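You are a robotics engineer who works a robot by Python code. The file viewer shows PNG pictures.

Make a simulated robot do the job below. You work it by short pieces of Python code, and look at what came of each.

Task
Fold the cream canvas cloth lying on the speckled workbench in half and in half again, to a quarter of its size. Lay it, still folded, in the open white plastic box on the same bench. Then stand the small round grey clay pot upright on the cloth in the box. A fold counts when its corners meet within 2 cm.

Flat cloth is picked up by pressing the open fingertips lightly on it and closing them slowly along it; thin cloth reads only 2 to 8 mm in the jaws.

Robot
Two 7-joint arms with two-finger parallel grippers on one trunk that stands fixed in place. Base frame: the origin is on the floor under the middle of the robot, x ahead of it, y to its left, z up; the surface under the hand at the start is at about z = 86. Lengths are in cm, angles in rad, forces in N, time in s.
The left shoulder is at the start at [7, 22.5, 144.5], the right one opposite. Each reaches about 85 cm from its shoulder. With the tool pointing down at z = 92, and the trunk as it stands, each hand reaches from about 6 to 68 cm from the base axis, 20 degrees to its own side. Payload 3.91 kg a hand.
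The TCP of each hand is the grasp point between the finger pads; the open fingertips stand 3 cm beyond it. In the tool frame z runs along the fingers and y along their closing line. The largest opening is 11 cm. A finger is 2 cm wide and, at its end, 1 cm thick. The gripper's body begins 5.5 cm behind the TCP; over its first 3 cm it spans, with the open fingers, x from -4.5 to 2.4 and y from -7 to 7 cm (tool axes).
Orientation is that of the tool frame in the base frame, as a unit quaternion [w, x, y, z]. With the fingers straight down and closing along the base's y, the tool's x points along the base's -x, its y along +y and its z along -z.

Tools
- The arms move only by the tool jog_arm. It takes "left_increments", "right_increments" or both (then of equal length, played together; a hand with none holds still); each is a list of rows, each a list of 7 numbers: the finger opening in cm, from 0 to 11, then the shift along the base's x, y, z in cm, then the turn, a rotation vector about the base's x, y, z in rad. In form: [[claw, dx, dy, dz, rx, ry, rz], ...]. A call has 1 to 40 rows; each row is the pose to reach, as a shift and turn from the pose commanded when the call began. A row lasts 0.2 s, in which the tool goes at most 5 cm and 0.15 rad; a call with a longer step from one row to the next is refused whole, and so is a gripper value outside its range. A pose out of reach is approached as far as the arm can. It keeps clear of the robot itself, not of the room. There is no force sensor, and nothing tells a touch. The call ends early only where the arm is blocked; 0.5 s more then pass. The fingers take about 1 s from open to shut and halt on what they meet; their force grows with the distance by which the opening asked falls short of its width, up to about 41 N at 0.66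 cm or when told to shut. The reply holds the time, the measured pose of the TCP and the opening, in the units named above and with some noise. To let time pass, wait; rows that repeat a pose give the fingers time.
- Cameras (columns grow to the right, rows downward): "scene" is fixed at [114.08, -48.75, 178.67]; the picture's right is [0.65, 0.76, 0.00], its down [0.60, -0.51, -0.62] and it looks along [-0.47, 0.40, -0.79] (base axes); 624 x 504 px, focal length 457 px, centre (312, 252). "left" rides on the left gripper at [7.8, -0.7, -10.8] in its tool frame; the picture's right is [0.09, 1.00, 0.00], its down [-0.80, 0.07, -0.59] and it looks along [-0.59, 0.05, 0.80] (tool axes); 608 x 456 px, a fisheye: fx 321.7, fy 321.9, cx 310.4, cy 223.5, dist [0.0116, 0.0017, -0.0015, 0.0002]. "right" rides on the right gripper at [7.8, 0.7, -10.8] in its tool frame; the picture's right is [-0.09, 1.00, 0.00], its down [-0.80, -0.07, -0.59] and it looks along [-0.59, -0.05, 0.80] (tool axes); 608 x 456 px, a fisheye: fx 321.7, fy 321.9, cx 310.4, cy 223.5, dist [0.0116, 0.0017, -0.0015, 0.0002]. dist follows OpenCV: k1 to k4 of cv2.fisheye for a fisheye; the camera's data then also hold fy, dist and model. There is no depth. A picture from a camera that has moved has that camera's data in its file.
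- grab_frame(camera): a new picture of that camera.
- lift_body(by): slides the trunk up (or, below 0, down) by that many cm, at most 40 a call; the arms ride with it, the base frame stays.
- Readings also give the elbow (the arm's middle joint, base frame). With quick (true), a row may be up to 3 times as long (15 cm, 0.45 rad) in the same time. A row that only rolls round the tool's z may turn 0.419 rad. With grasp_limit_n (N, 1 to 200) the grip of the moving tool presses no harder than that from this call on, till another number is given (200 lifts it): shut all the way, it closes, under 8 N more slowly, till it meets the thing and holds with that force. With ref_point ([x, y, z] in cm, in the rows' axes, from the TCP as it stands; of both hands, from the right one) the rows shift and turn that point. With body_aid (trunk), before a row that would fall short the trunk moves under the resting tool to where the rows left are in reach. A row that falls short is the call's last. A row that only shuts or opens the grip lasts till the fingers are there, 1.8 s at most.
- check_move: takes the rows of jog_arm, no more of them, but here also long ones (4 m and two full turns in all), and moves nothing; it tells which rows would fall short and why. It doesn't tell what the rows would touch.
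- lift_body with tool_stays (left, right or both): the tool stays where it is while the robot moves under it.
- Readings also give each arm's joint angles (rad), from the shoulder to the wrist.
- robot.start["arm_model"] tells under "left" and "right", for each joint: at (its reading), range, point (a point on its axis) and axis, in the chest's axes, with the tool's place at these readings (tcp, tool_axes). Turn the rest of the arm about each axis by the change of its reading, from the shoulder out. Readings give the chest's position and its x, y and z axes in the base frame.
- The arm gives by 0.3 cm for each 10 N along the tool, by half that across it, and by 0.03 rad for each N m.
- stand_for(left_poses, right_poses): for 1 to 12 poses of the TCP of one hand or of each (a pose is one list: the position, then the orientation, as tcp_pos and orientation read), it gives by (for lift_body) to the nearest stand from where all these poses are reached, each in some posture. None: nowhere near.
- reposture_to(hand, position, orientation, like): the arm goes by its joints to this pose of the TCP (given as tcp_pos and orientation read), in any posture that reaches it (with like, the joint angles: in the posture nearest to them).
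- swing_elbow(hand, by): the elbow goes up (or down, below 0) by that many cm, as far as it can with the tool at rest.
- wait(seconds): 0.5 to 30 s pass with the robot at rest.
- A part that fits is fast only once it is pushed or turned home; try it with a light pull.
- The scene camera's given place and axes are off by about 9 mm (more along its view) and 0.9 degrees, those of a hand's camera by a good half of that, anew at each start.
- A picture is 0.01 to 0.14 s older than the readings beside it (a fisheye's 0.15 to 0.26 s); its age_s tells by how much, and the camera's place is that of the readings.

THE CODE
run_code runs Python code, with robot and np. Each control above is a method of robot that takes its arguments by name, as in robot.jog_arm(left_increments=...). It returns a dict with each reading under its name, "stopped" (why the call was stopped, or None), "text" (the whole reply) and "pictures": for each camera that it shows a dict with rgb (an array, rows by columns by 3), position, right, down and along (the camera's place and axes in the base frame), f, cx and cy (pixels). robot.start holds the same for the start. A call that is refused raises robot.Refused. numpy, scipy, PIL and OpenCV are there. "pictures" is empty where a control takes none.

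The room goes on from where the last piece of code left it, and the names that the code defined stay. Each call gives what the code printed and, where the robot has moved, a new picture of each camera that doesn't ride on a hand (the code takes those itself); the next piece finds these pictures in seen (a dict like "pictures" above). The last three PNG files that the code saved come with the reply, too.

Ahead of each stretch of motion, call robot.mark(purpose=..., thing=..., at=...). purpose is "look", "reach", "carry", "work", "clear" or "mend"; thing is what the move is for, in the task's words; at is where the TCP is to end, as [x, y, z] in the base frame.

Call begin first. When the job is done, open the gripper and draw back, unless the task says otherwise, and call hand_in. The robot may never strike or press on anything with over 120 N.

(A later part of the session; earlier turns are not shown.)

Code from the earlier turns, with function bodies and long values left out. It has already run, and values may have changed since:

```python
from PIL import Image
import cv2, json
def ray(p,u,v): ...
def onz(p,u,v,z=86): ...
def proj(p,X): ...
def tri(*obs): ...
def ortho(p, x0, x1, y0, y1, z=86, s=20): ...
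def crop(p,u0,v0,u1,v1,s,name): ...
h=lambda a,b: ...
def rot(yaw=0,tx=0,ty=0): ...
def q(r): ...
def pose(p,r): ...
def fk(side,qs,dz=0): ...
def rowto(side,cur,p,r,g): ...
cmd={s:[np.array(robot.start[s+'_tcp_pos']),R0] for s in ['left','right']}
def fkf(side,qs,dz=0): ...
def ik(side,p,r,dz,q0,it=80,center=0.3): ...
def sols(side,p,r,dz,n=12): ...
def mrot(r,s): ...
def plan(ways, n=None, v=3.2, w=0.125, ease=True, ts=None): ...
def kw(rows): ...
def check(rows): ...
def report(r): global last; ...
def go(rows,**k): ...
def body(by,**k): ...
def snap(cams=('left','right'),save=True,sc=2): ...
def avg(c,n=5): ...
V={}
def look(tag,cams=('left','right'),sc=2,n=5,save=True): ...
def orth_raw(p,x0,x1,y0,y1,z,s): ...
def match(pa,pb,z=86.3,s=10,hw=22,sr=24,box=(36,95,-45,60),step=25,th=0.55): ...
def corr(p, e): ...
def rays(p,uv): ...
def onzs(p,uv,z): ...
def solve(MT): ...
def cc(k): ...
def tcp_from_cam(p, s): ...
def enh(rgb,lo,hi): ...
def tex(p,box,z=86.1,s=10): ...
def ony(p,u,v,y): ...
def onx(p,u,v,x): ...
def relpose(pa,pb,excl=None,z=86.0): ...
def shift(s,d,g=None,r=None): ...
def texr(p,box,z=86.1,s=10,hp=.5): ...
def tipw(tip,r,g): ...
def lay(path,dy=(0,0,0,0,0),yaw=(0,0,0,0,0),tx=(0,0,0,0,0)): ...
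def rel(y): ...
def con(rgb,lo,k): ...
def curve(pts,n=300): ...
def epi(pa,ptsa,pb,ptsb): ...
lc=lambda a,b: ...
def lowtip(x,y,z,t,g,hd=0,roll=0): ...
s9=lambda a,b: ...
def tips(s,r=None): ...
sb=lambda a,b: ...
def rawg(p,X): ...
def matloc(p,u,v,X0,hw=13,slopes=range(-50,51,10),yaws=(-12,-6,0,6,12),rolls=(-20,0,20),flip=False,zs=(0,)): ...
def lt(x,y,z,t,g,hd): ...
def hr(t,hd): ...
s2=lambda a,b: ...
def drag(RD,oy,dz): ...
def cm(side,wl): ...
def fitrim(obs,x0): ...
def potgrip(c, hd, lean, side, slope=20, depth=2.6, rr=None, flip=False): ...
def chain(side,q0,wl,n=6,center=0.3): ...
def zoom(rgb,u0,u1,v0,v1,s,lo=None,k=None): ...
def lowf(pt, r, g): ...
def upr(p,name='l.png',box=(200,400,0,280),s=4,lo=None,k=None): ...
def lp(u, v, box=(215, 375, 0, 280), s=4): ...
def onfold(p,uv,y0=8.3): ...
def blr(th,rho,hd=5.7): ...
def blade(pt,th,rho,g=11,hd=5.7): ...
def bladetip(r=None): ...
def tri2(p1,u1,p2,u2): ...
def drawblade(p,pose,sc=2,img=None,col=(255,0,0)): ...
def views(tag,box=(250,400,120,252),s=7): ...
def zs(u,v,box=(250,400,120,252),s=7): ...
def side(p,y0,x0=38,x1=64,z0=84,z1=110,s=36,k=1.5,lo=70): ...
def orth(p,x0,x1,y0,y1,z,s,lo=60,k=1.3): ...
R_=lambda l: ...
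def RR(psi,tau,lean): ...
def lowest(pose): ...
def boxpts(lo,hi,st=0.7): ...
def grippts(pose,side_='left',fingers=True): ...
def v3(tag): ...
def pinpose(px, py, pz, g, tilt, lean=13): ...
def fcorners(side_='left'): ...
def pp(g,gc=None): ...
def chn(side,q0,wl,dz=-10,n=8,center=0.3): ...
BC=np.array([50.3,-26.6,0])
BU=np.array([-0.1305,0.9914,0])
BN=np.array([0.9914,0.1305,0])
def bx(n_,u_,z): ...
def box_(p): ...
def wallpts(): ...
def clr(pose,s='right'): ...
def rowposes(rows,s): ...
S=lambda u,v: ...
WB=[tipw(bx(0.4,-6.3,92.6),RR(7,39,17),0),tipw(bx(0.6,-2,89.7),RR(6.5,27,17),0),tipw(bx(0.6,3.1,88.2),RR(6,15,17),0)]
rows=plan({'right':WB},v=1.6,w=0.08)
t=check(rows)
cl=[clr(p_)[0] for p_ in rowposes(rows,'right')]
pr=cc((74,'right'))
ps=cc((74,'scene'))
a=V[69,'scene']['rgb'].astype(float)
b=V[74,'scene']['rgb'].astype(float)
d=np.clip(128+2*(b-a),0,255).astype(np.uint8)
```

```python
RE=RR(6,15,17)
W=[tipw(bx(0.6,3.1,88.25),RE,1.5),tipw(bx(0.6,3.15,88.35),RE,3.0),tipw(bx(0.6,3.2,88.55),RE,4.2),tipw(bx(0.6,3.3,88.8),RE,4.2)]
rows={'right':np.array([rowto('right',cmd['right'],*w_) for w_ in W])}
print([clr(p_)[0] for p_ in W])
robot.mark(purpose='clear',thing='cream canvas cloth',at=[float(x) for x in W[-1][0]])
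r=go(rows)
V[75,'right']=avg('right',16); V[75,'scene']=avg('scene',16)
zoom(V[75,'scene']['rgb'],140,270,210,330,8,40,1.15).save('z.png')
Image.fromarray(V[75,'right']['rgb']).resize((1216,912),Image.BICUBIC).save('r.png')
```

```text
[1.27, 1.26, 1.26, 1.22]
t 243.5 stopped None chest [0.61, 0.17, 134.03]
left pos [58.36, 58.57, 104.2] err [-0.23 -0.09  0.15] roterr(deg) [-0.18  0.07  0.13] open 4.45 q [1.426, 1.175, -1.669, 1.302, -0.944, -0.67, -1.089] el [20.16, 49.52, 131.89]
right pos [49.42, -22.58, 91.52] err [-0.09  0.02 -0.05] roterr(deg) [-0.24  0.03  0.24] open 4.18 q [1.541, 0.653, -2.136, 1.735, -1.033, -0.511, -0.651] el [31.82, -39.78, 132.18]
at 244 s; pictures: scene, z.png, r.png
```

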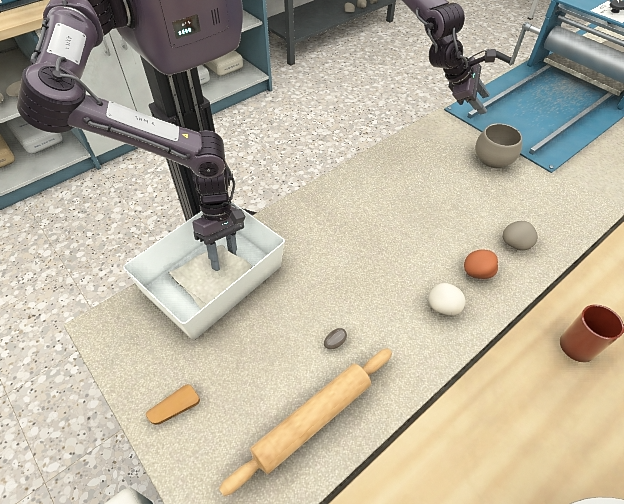

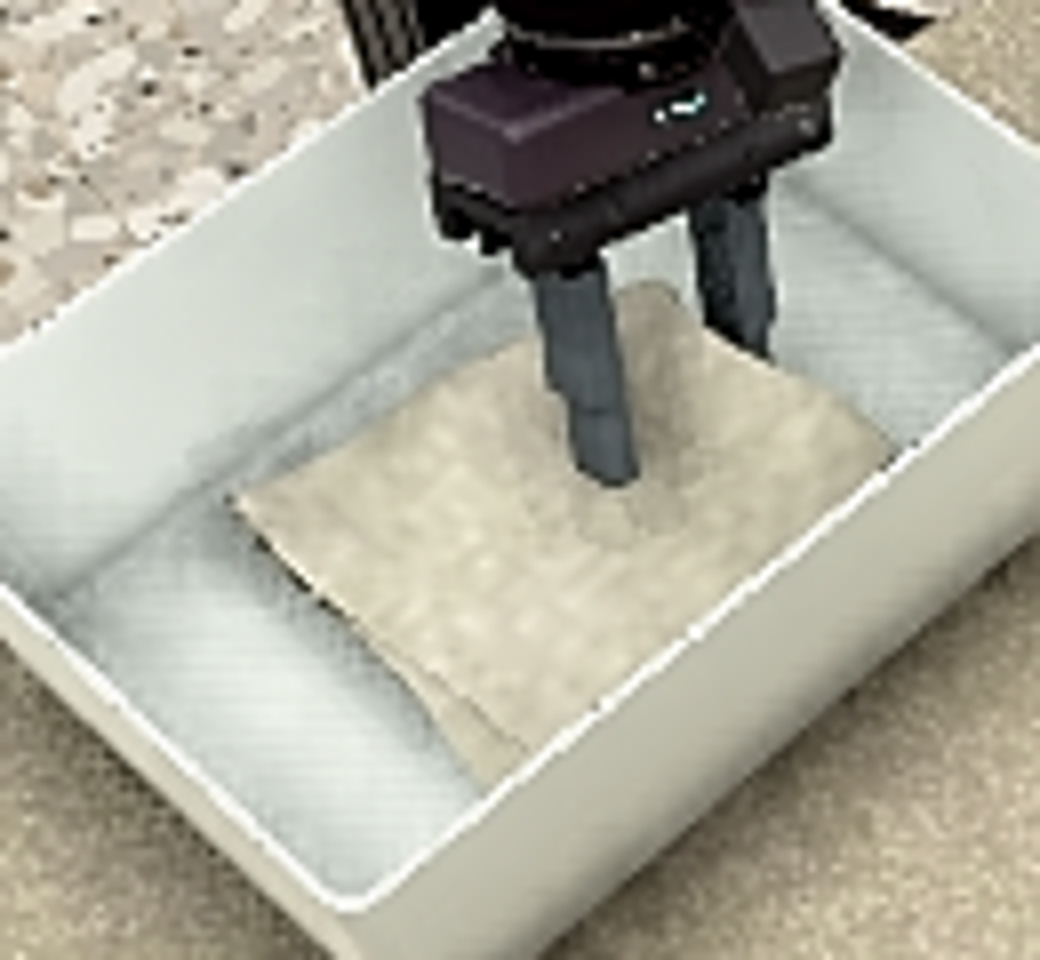

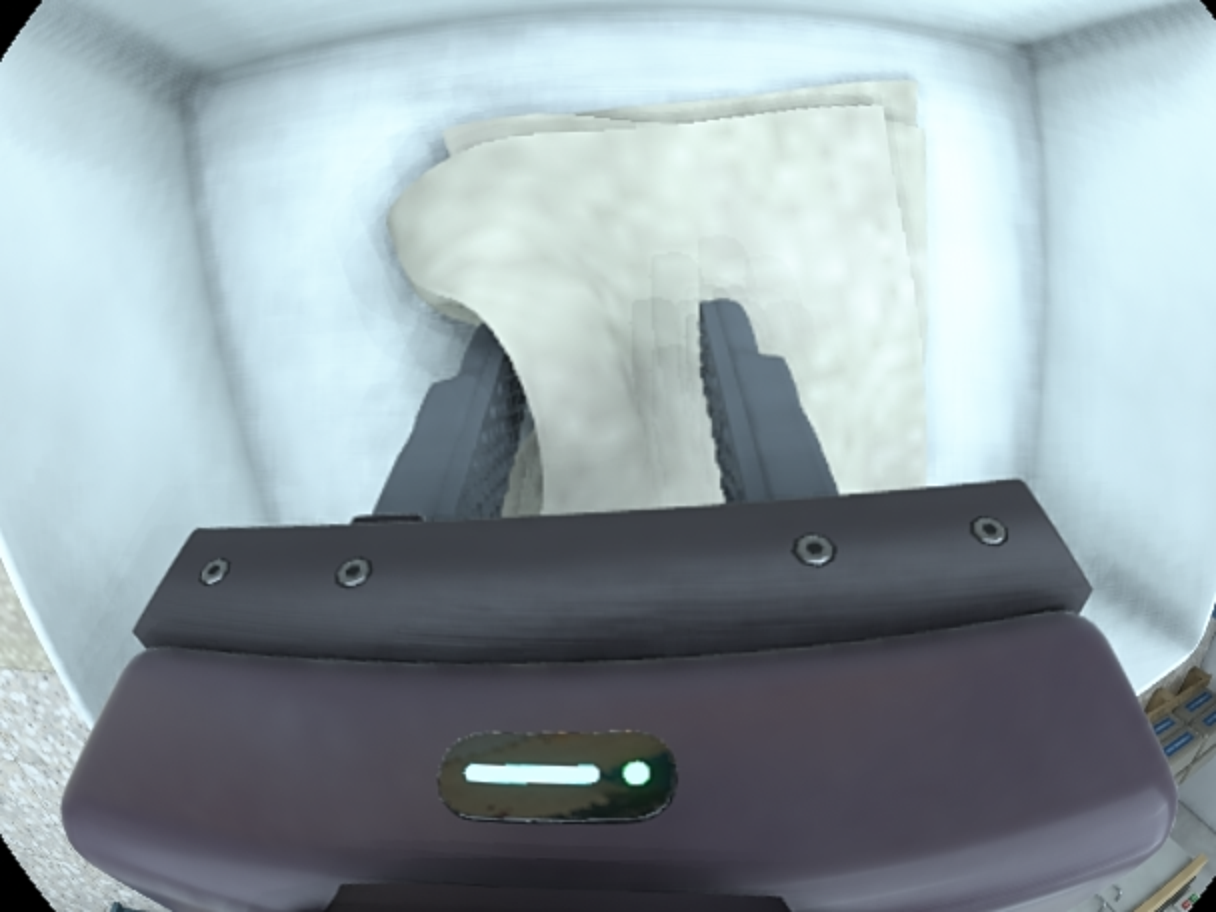

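```python
zoom(V[73,'scene']['rgb'],145,200,272,337,16,60,1.5).save('z.png')
zoom(V[73,'right']['rgb'],250,410,25,85,7,120,2.0).save('r.png')
pr=cc((75,'right'))
def orthb(p,n0,n1,u0,u1,z,s,lo=120,k=2.0):
    nn,uu=np.meshgrid(np.arange(n1,n0,-1/s),np.arange(u1,u0,-1/s),indexing='ij')
    P_=BC+nn[...,None]*BN+uu[...,None]*BU+[0,0,z]
    o=np.array(p['position']); d=P_.reshape(-1,3)-o
    X=np.stack([d@p['right'],d@p['down'],d@p['along']],1)
    if 'dist' in p and p.get('dist') is not None:
        rr=np.hypot(X[:,0],X[:,1]); th=np.arctan2(rr,X[:,2]); k_=p['dist']; td=th*(1+k_[0]*th**2+k_[1]*th**4+k_[2]*th**6+k_[3]*th**8)
        U=p['cx']+p['f']*td*X[:,0]/rr; Vv=p['cy']+p.get('fy',p['f'])*td*X[:,1]/rr
    else: U=p['cx']+p['f']*X[:,0]/X[:,2]; Vv=p['cy']+p['f']*X[:,1]/X[:,2]
    im=cv2.remap(np.clip((p['rgb'].astype(np.float32)-lo)*k,0,255),U.reshape(nn.shape).astype(np.float32),Vv.reshape(nn.shape).astype(np.float32),cv2.INTER_CUBIC)
    im=np.ascontiguousarray(np.clip(im,0,255).astype(np.uint8))
    for n_ in range(int(np.ceil(n0/2))*2,int(n1)+1,2):
        cv2.putText(im,str(n_),(2,int((n1-n_)*s)+4),0,.45,(255,0,0),1)
        for u_ in range(int(np.ceil(u0/2))*2,int(u1)+1,2): cv2.drawMarker(im,(int((u1-u_)*s),int((n1-n_)*s)),(255,0,0),0,5)
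    for u_ in range(int(np.ceil(u0/2))*2,int(u1)+1,2): cv2.putText(im,str(u_),(int((u1-u_)*s)-8,12),0,.45,(255,0,0),1)
    return im
Image.fromarray(orthb(pr,-2,11,-13,10,86.9,50)).save('o.png')
```

```text
at 244 s; pictures: z.png, r.png, o.png
```

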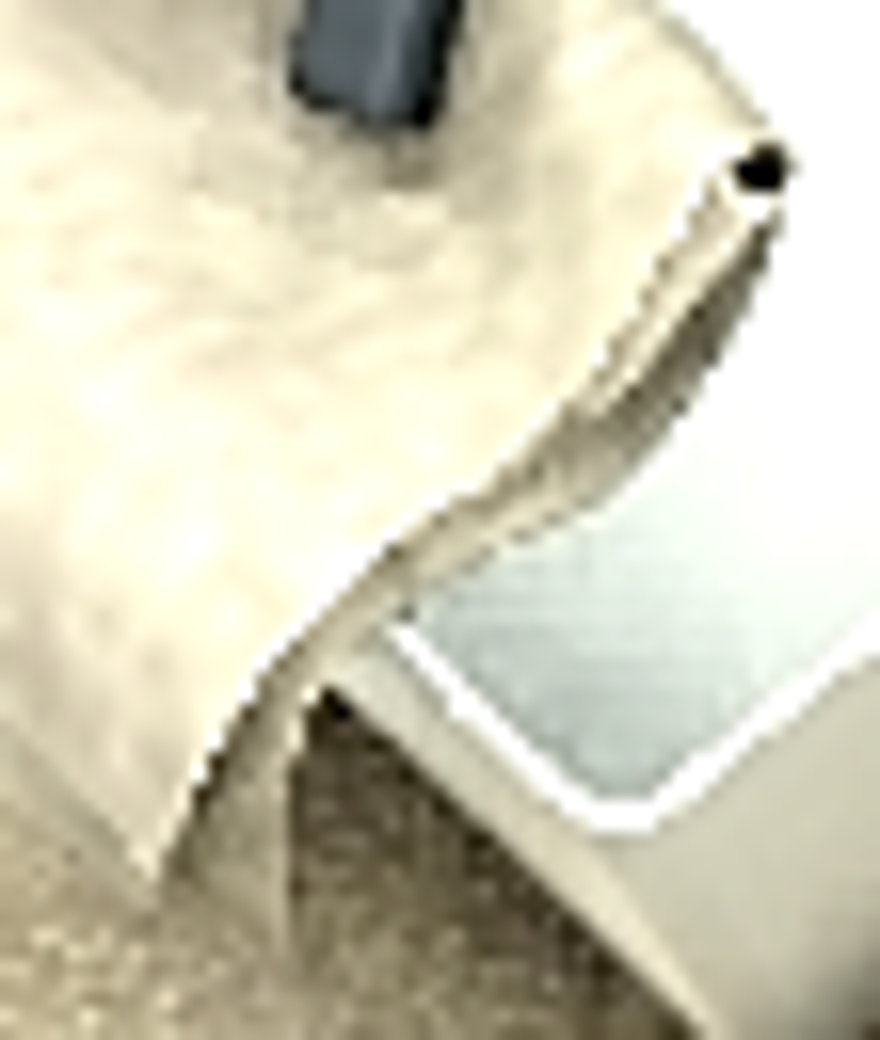

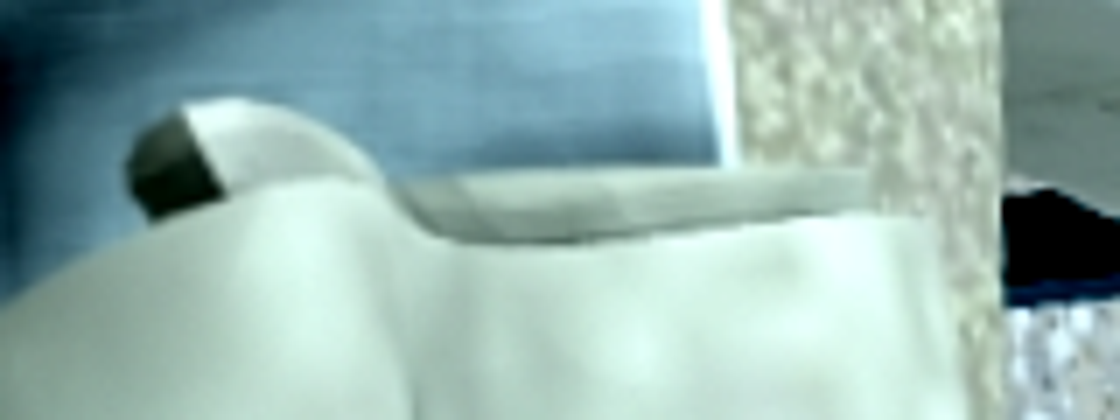

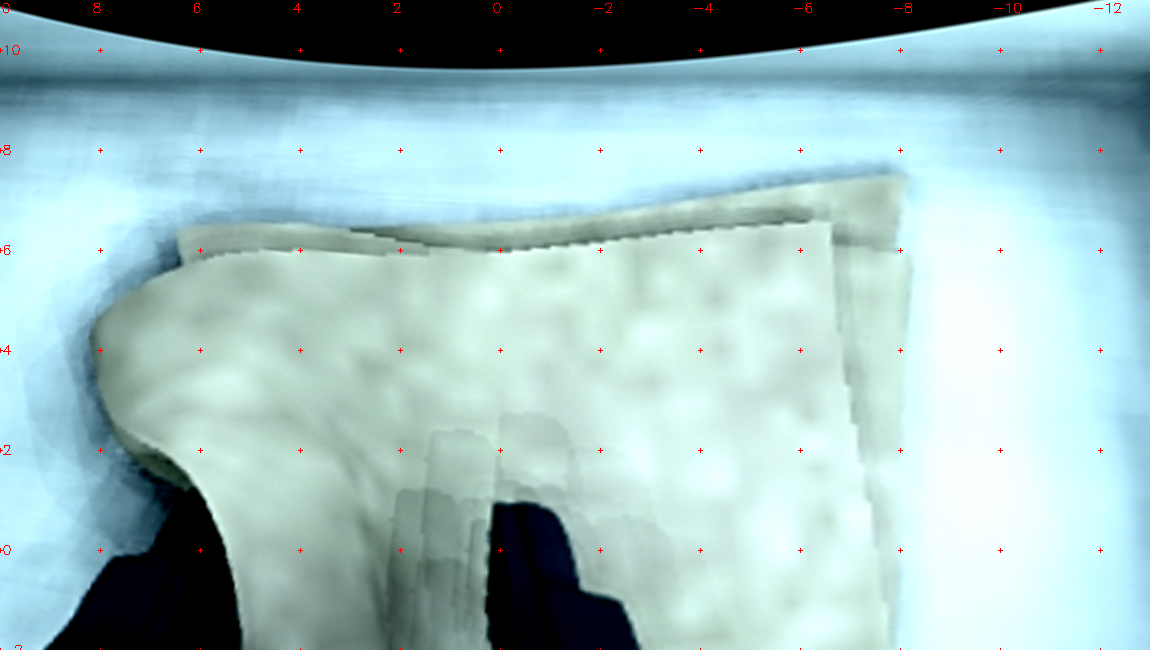

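```python
V[75,'scene']=avg('scene',60); V[75,'right']=avg('right',30)
ps=cc((75,'scene')); pr=cc((75,'right'))
print(box_(np.array(pr['position'])),box_(np.array(ps['position'])))
a=orthb(pr,-11,10,-13,3,86.9,36,lo=130,k=2.1); b=orthb(ps,-11,10,-13,3,86.9,36,lo=110,k=2.0)
Image.fromarray(np.hstack([a,b])).save('o.png')
zoom(V[75,'scene']['rgb'],160,255,238,315,11,110,2.0).save('z.png')
```

```text
[  3.34   6.16 103.96] [ 60.49 -31.03 177.88]
at 244 s; pictures: o.png, z.png
```

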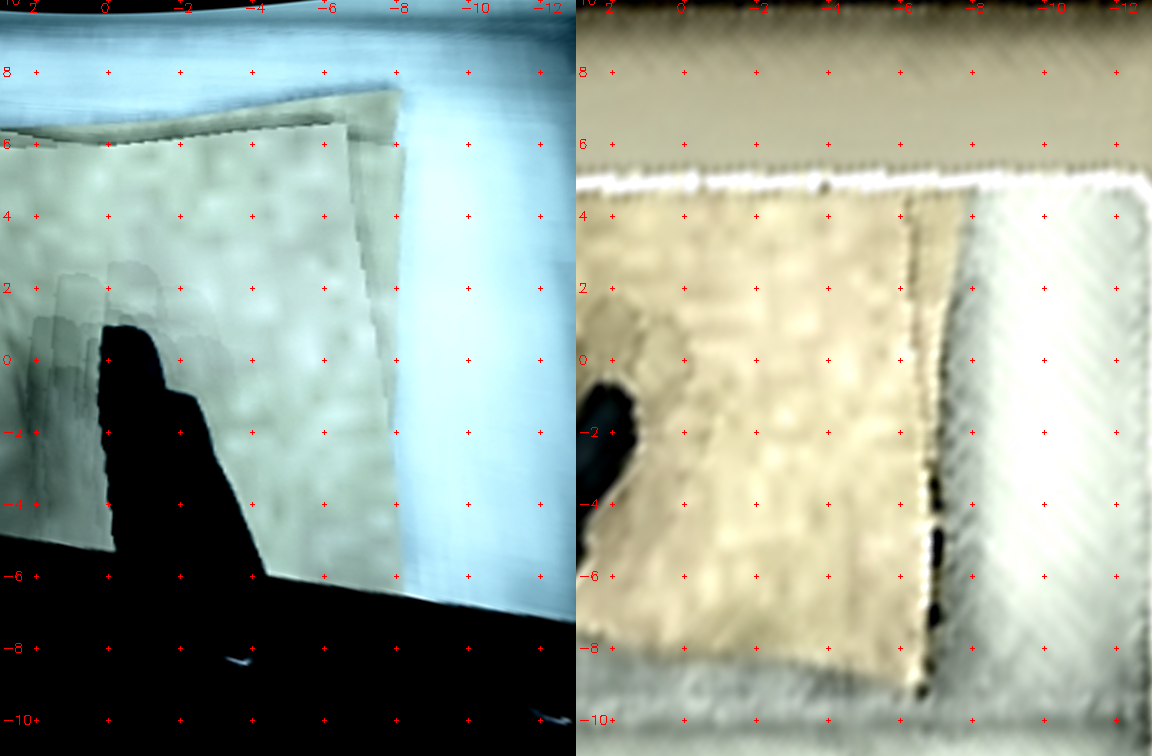

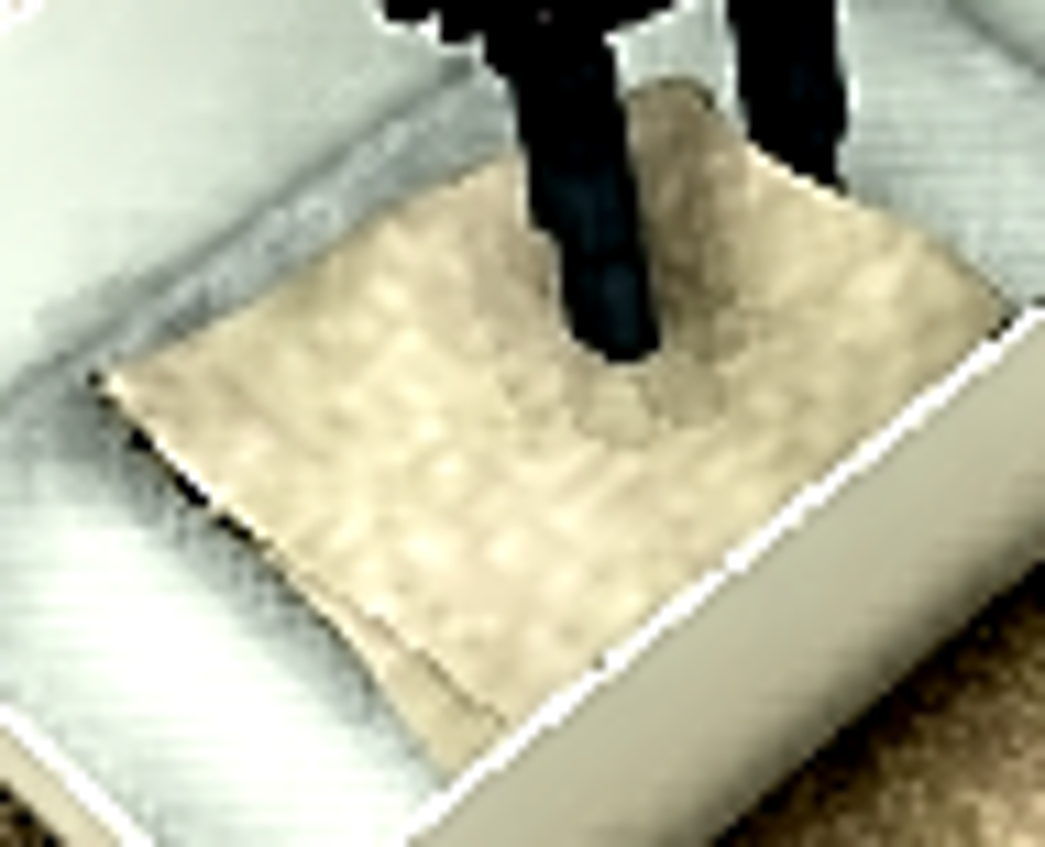

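```python
print([k for k in V if isinstance(k[0],int) and k[0]>=55])
ims=[]
for t_ in range(60,70):
    if (t_,'left') in V:
        im=orth(cc((t_,'left')),49,63,-8,14,86.6,24,lo=110,k=1.9).copy(); cv2.putText(im,str(t_),(240,325),0,1,(0,0,255),2); ims.append(im)
while len(ims)%3: ims.append(np.zeros_like(ims[0]))
Image.fromarray(np.vstack([np.hstack(ims[i:i+3]) for i in range(0,len(ims),3)])).save('o.png')
ims=[]
for t_ in range(60,70):
    if (t_,'scene') in V:
        im=np.array(zoom(V[t_,'scene']['rgb'],270,360,185,255,5,60,1.4)); cv2.putText(im,str(t_),(20,330),0,1,(0,0,255),2); ims.append(im)
while len(ims)%3: ims.append(np.zeros_like(ims[0]))
Image.fromarray(np.vstack([np.hstack(ims[i:i+3]) for i in range(0,len(ims),3)])).save('z.png')
```

```text
[(55, 'left'), (55, 'right'), (55, 'scene'), (56, 'left'), (56, 'right'), (56, 'scene'), (57, 'left'), (57, 'right'), (57, 'scene'), (58, 'left'), (58, 'right'), (58, 'scene'), (59, 'left'), (59, 'scene'), (59, 'right'), (60, 'left'), (61, 'left'), (61, 'scene'), (61, 'right'), (62, 'left'), (62, 'scene'), (62, 'right'), (63, 'left'), (63, 'scene'), (63, 'right'), (64, 'left'), (64, 'scene'), (64, 'right'), (65, 'left'), (65, 'scene'), (65, 'right'), (66, 'right'), (67, 'left'), (67, 'scene'), (67, 'right'), (68, 'left'), (68, 'scene'), (68, 'right'), (69, 'left'), (69, 'scene'), (69, 'right'), (70, 'right'), (70, 'left'), (70, 'scene'), (71, 'right'), (71, 'scene'), (72, 'right'), (72, 'scene'), (73, 'right'), (73, 'scene'), (74, 'right'), (74, 'scene'), (75, 'right'), (75, 'scene')]
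at 244 s; pictures: o.png, z.png
```

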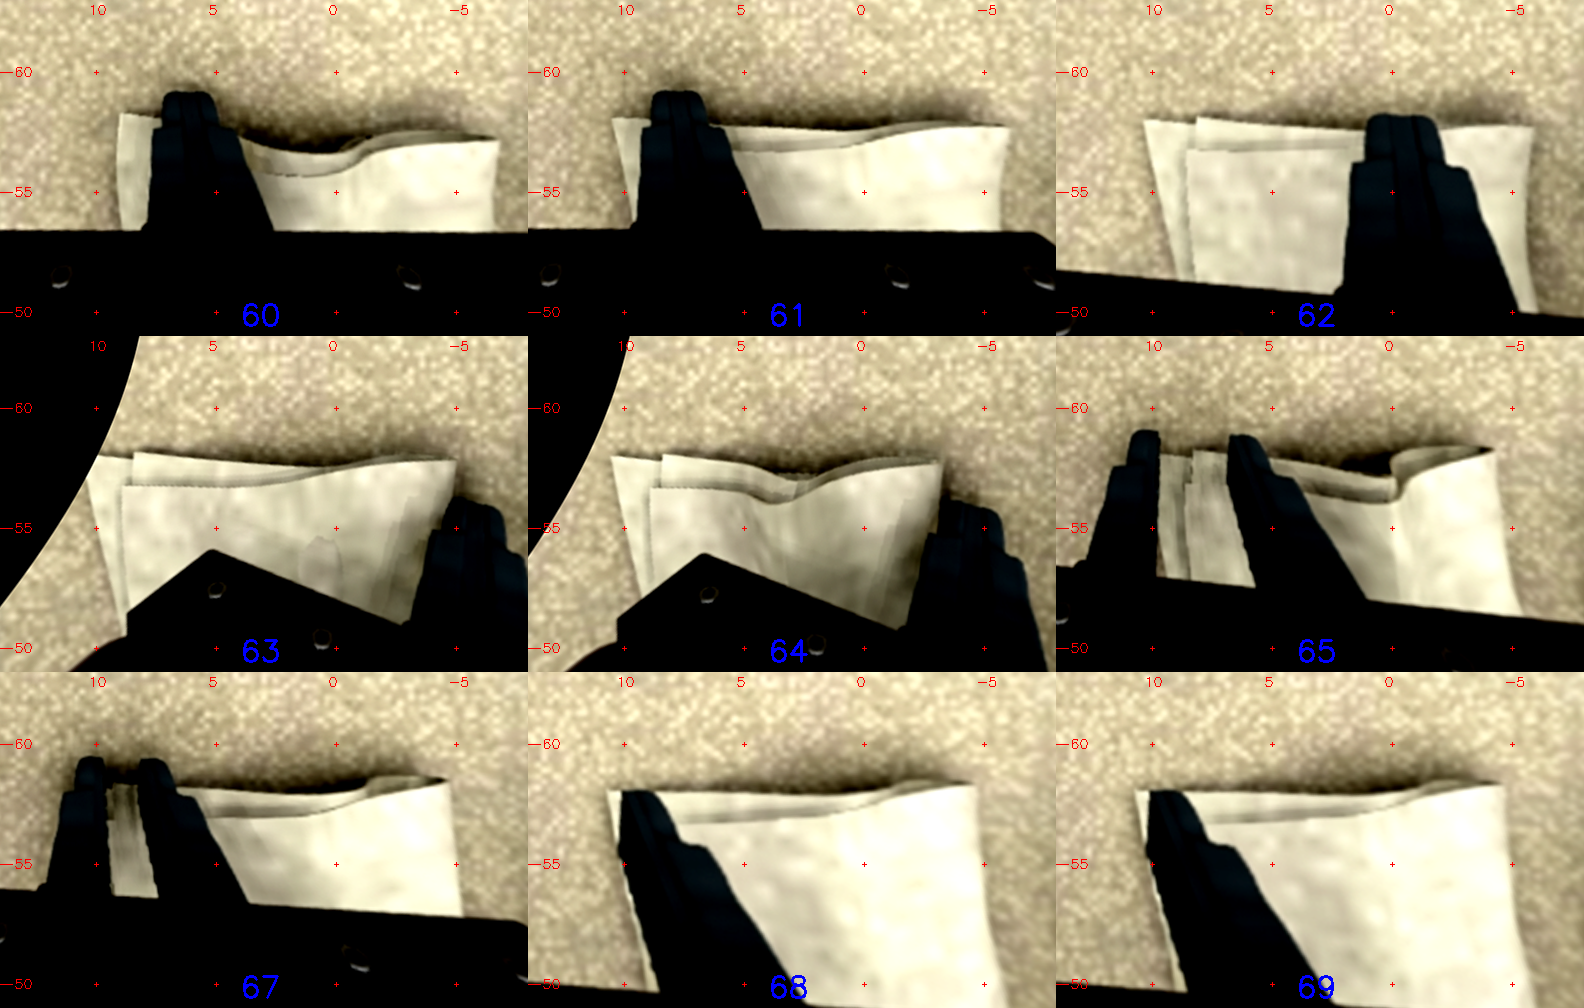

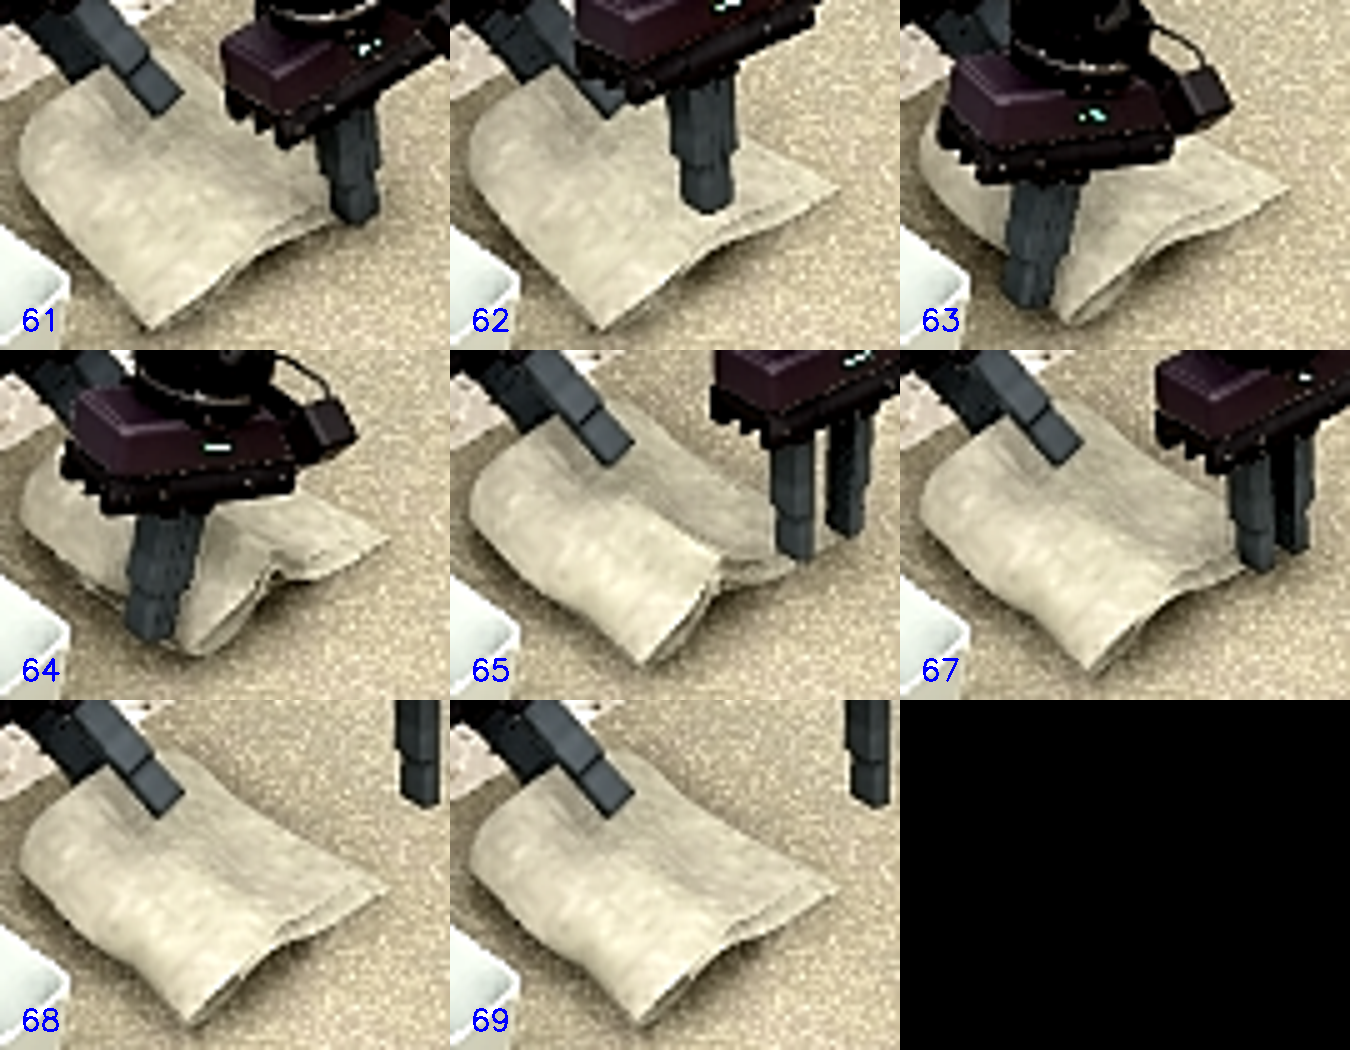

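```python
print([k for k in V if isinstance(k[0],int) and 45<=k[0]<55])
def grid(ims,c=3):
    while len(ims)%c: ims.append(np.zeros_like(ims[0]))
    return Image.fromarray(np.vstack([np.hstack(ims[i:i+c]) for i in range(0,len(ims),c)]))
for cam,fn,f_ in [('left','l.png',lambda p: np.array(zoom(p['rgb'],160,560,20,320,1.3,80,1.5))),('scene','z.png',lambda p: np.array(zoom(p['rgb'],260,370,175,260,5,60,1.4))),('right','r.png',lambda p: np.array(zoom(p['rgb'],150,450,20,260,1.8,100,1.7)))]:
    ims=[]
    for t_ in range(54,60):
        if (t_,cam) in V:
            im=np.ascontiguousarray(f_(V[t_,cam])); cv2.putText(im,str(t_),(20,40),0,1,(255,0,0),2); ims.append(im)
    grid(ims).save(fn)
```

```text
[(45, 'left'), (45, 'right'), (45, 'scene'), (46, 'left'), (46, 'right'), (46, 'scene'), (47, 'left'), (47, 'right'), (47, 'scene'), (48, 'left'), (48, 'right'), (48, 'scene'), (49, 'left'), (49, 'right'), (49, 'scene'), (50, 'left'), (50, 'right'), (50, 'scene'), (51, 'left'), (51, 'right'), (51, 'scene'), (52, 'left'), (52, 'right'), (52, 'scene'), (53, 'left'), (53, 'right'), (53, 'scene'), (54, 'left'), (54, 'right'), (54, 'scene')]
Traceback (most recent call last):
  File "code150", line 9, in <module>
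    im=np.ascontiguousarray(f_(V[t_,cam])); cv2.putText(im,str(t_),(20,40),0,1,(255,0,0),2); ims.append(im)
                            ~~^^^^^^^^^^^
  File "code150", line 5, in <lambda>
    for cam,fn,f_ in [('left','l.png',lambda p: np.array(zoom(p['rgb'],160,560,20,320,1.3,80,1.5))),('scene','z.png',lambda p: np.array(zoom(p['rgb'],260,370,175,260,5,60,1.4))),('right','r.png',lambda p: np.array(zoom(p['rgb'],150,450,20,260,1.8,100,1.7)))]:
                                                         ~~~~^^^^^^^^^^^^^^^^^^^^^^^^^^^^^^^^^^^^
  File "code80", line 5, in zoom
    return Image.fromarray(np.ascontiguousarray(a)).resize(((u1-u0)*s,(v1-v0)*s),Image.BICUBIC)
           ~~~~~~~~~~~~~~~~~~~~~~~~~~~~~~~~~~~~~~~~~~~~~~~^^^^^^^^^^^^^^^^^^^^^^^^^^^^^^^^^^^^^
TypeError: 'float' object cannot be interpreted as an integer
at 244 s; pictures: none, as the robot has not moved
```

```python
def zf(rgb,u0,u1,v0,v1,s,lo=0,k=1):
    a=np.clip((rgb[v0:v1,u0:u1].astype(float)-lo)*k,0,255).astype(np.uint8); return cv2.resize(a,None,fx=s,fy=s,interpolation=cv2.INTER_CUBIC)
for cam,fn,f_ in [('left','l.png',lambda p: zf(p['rgb'],160,560,20,320,1.3,80,1.5)),('scene','z.png',lambda p: zf(p['rgb'],260,370,175,260,4.8,60,1.4)),('right','r.png',lambda p: zf(p['rgb'],150,450,20,260,1.75,100,1.7))]:
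    ims=[]
    for t_ in range(54,60):
        if (t_,cam) in V:
            im=np.ascontiguousarray(f_(V[t_,cam])); cv2.putText(im,str(t_),(20,40),0,1,(255,0,0),2); ims.append(im)
    grid(ims).save(fn)
```

```text
at 244 s; pictures: l.png, z.png, r.png
```

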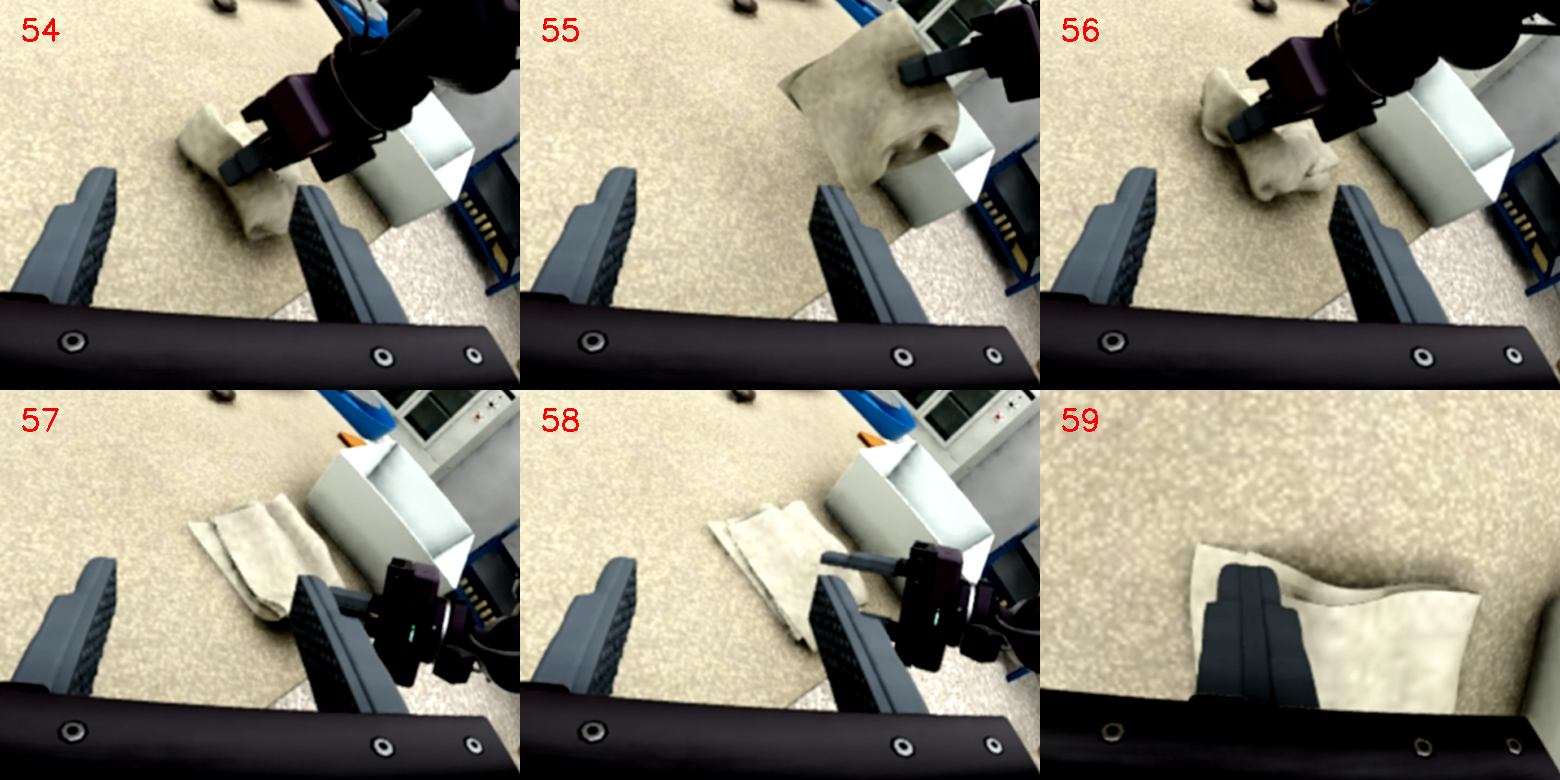

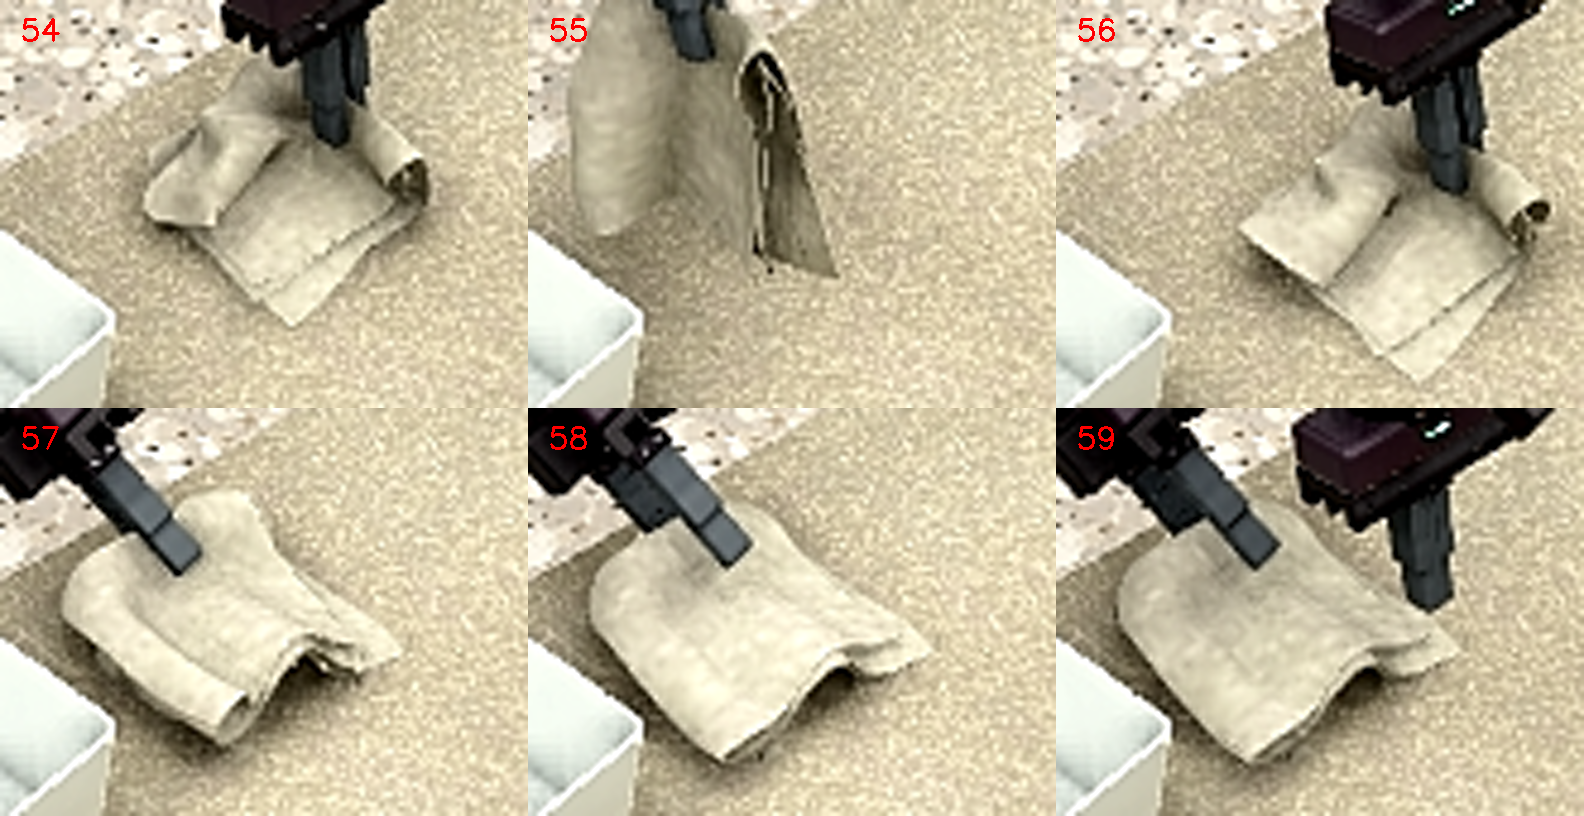

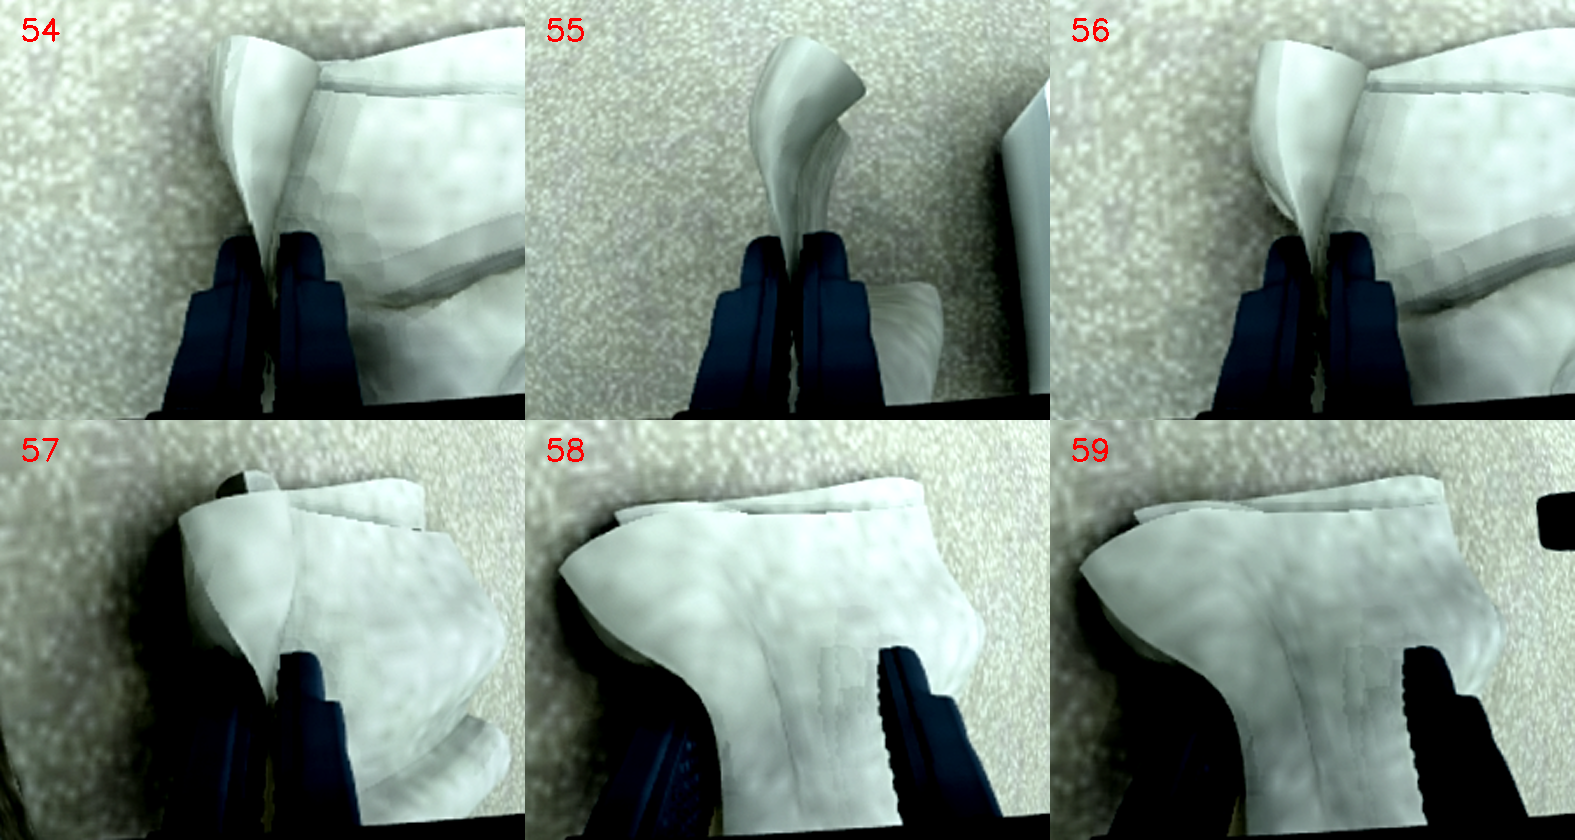

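```python
ps=cc((73,'scene')); pr=cc((73,'right'))
S=lambda u,v: zs(u,v,box=(145,200,272,337),s=16)
im=zf(pr['rgb'],210,410,20,190,6,110,1.8)
pts=[(795,165),(778,235),(735,330),(680,410),(600,508),(500,555),(405,612),(320,690),(290,800),(290,950),(150,880)]
cols=[(255,0,0),(0,160,0),(0,0,255),(255,0,255),(255,140,0),(0,170,170)]
for i,uv in enumerate(pts):
    L=[]
    for n_ in np.arange(2,8.1,1):
        o,d=ray(ps,*S(*uv)); t_=(n_-(o-BC)@BN)/(d@BN); P_=o+t_*d; L.append(box_(P_))
        q_=np.array(proj(pr,P_)).ravel()[:2]; xy=(int((q_[0]+.5-210)*6),int((q_[1]+.5-20)*6))
        cv2.circle(im,xy,4,cols[i%6],-1); cv2.putText(im,f'{int(n_)}',(xy[0]+4,xy[1]),0,.45,cols[i%6],1)
    print(i,uv,L[2],L[4])
Image.fromarray(im).save('r.png')
```

```text
0 (795, 165) [ 4.   -6.81 95.93] [ 6.   -7.67 98.83]
1 (778, 235) [ 4.   -7.38 94.85] [ 6.   -8.21 97.79]
2 (735, 330) [ 4.   -8.42 93.68] [ 6.   -9.22 96.66]
3 (680, 410) [ 4.   -9.55 92.96] [  6.   -10.31  95.97]
4 (600, 508) [  4.   -11.1   92.28] [  6.   -11.81  95.31]
5 (500, 555) [  4.   -12.61  92.89] [  6.   -13.27  95.9 ]
6 (405, 612) [  4.   -14.09  93.22] [  6.   -14.69  96.22]
7 (320, 690) [  4.   -15.54  93.01] [  6.   -16.08  96.01]
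8 (290, 800) [  4.   -16.53  91.37] [  6.   -17.04  94.43]
9 (290, 950) [  4.   -17.44  88.43] [  6.   -17.92  91.6 ]
10 (150, 880) [  4.   -18.6   91.95] [  6.   -19.04  94.99]
at 244 s; pictures: r.png
```

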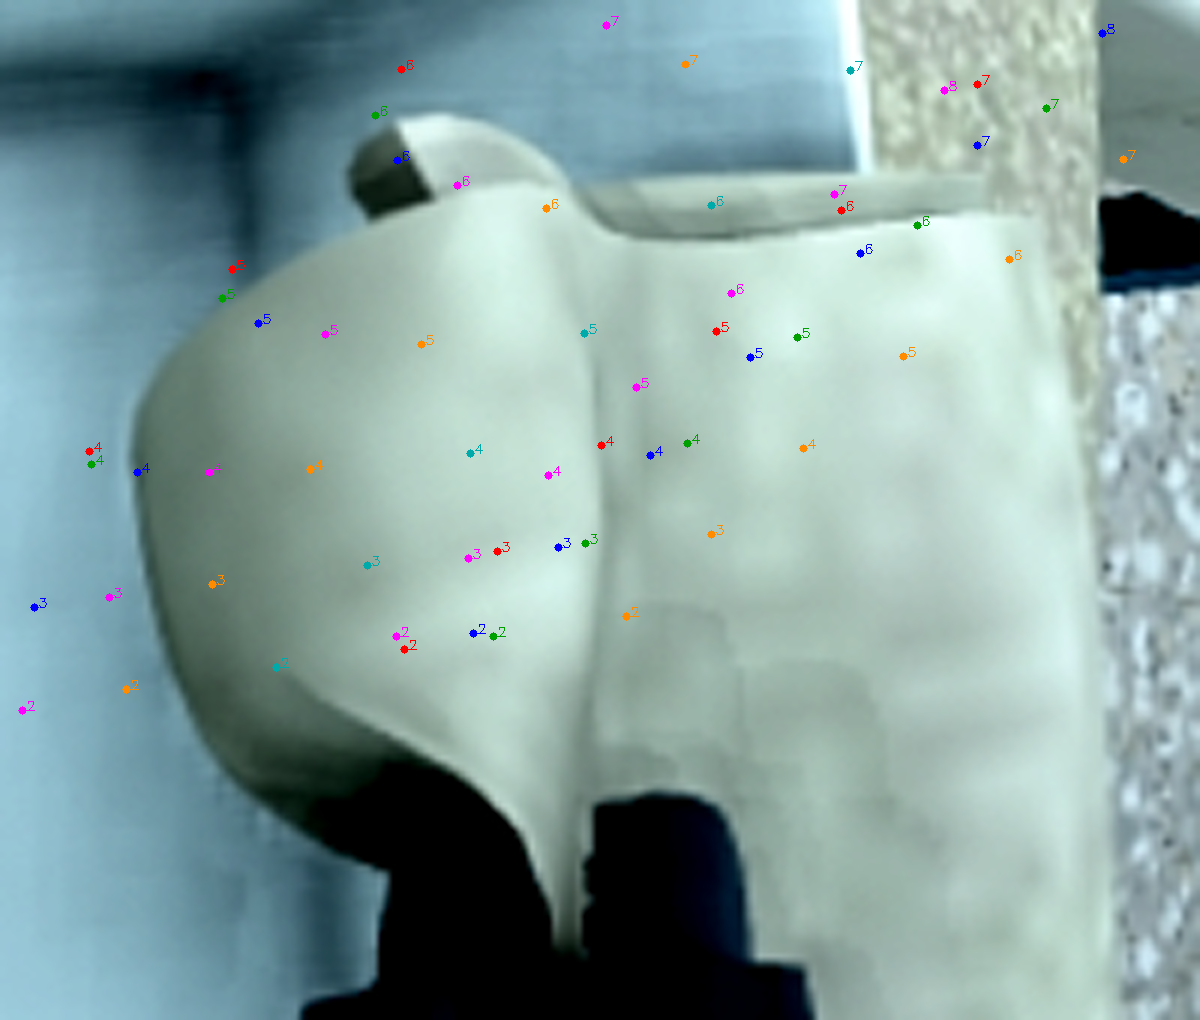

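```python
from scipy.ndimage import gaussian_filter as gf
def warp(p,n0,n1,u0,u1,z,s):
    nn,uu=np.meshgrid(np.arange(n1,n0,-1/s),np.arange(u1,u0,-1/s),indexing='ij')
    P_=BC+nn[...,None]*BN+uu[...,None]*BU+[0,0,z]; q_=proj(p,P_.reshape(-1,3)).astype(np.float32)
    return cv2.remap(p['rgb'].astype(np.float32).mean(2),q_[:,0].reshape(nn.shape),q_[:,1].reshape(nn.shape),cv2.INTER_CUBIC)
def hmap(p1,p2,ext,zs_,s=10,sig=9,du=0,dn=0,b=(2,8)):
    C=[]
    for z in zs_:
        a=warp(p1,*ext,z,s); b_=warp(p2,ext[0]+dn,ext[1]+dn,ext[2]+du,ext[3]+du,z,s)[:a.shape[0],:a.shape[1]]
        a=np.clip(gf(a,b[0])-gf(a,b[1]),-6,6); b_=np.clip(gf(b_,b[0])-gf(b_,b[1]),-6,6)
        C.append(gf(a*b_,sig)/np.sqrt(gf(a*a,sig)*gf(b_*b_,sig)+1e-6))
    C=np.array(C); return np.array(zs_)[C.argmax(0)],C.max(0)
ps=cc((75,'scene')); pr=cc((75,'right')); ext=(-6,5,-8,1); Z=np.arange(86.4,89,0.05)
best=[]
for dn in(-.5,-.25,0,.25,.5):
    H_,C_=hmap(pr,ps,ext,Z,dn=dn); best.append((C_[15:90,35:75].mean(),dn))
print(best); dn=max(best)[1]
H_,C_=hmap(pr,ps,ext,Z,dn=dn)
print('u:',np.arange(1,-8,-1))
for i in range(5,110,10): print('n %.1f'%(5-i/10),H_[i,::10],C_[i,::10])
```

```text
[(np.float32(0.21229263), -0.5), (np.float32(0.33745), -0.25), (np.float32(0.47074747), 0), (np.float32(0.49168456), 0.25), (np.float32(0.3886684), 0.5)]
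u: [ 1  0 -1 -2 -3 -4 -5 -6 -7]
n 4.5 [87.7  87.7  87.7  87.8  87.75 87.7  87.65 87.7  87.75] [0.62 0.58 0.55 0.69 0.74 0.65 0.69 0.66 0.66]
n 3.5 [87.7  87.7  87.7  87.75 87.75 87.7  87.65 87.7  87.75] [0.43 0.5  0.63 0.76 0.79 0.72 0.74 0.67 0.55]
n 2.5 [87.65 87.7  87.75 87.75 87.75 87.75 87.75 87.75 86.4 ] [0.04 0.25 0.56 0.73 0.77 0.75 0.72 0.55 0.35]
n 1.5 [87.5  87.7  87.9  87.9  87.9  87.9  87.85 87.85 88.95] [-0.07  0.14  0.48  0.66  0.73  0.79  0.69  0.32  0.22]
n 0.5 [87.45 87.6  87.9  88.   88.   87.95 87.9  86.75 87.  ] [0.09 0.22 0.44 0.52 0.52 0.69 0.65 0.12 0.28]
n -0.5 [87.45 87.5  87.7  87.95 88.05 88.05 87.9  87.05 87.1 ] [0.08 0.19 0.27 0.27 0.33 0.57 0.55 0.18 0.5 ]
n -1.5 [86.95 86.95 87.05 87.15 88.05 88.05 87.8  87.15 87.1 ] [-0.28 -0.1   0.1   0.08  0.29  0.52  0.51  0.48  0.66]
n -2.5 [86.4  86.4  86.4  88.95 88.95 87.9  87.5  87.1  87.1 ] [-0.33 -0.15 -0.05 -0.03  0.28  0.29  0.37  0.6   0.72]
n -3.5 [88.4  88.35 88.05 88.95 88.75 88.95 86.4  86.95 87.05] [-0.39 -0.28 -0.3  -0.27  0.02  0.17  0.29  0.41  0.59]
n -4.5 [88.9  88.35 88.   88.05 88.2  88.3  86.4  88.95 86.85] [-0.23 -0.27 -0.23 -0.13  0.13  0.17  0.2   0.28  0.41]
n -5.5 [88.8  88.75 87.   87.75 88.05 88.3  88.7  86.4  86.65] [-0.13 -0.3  -0.26  0.02  0.35  0.3   0.28  0.35  0.43]
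at 244 s; pictures: none, as the robot has not moved
```

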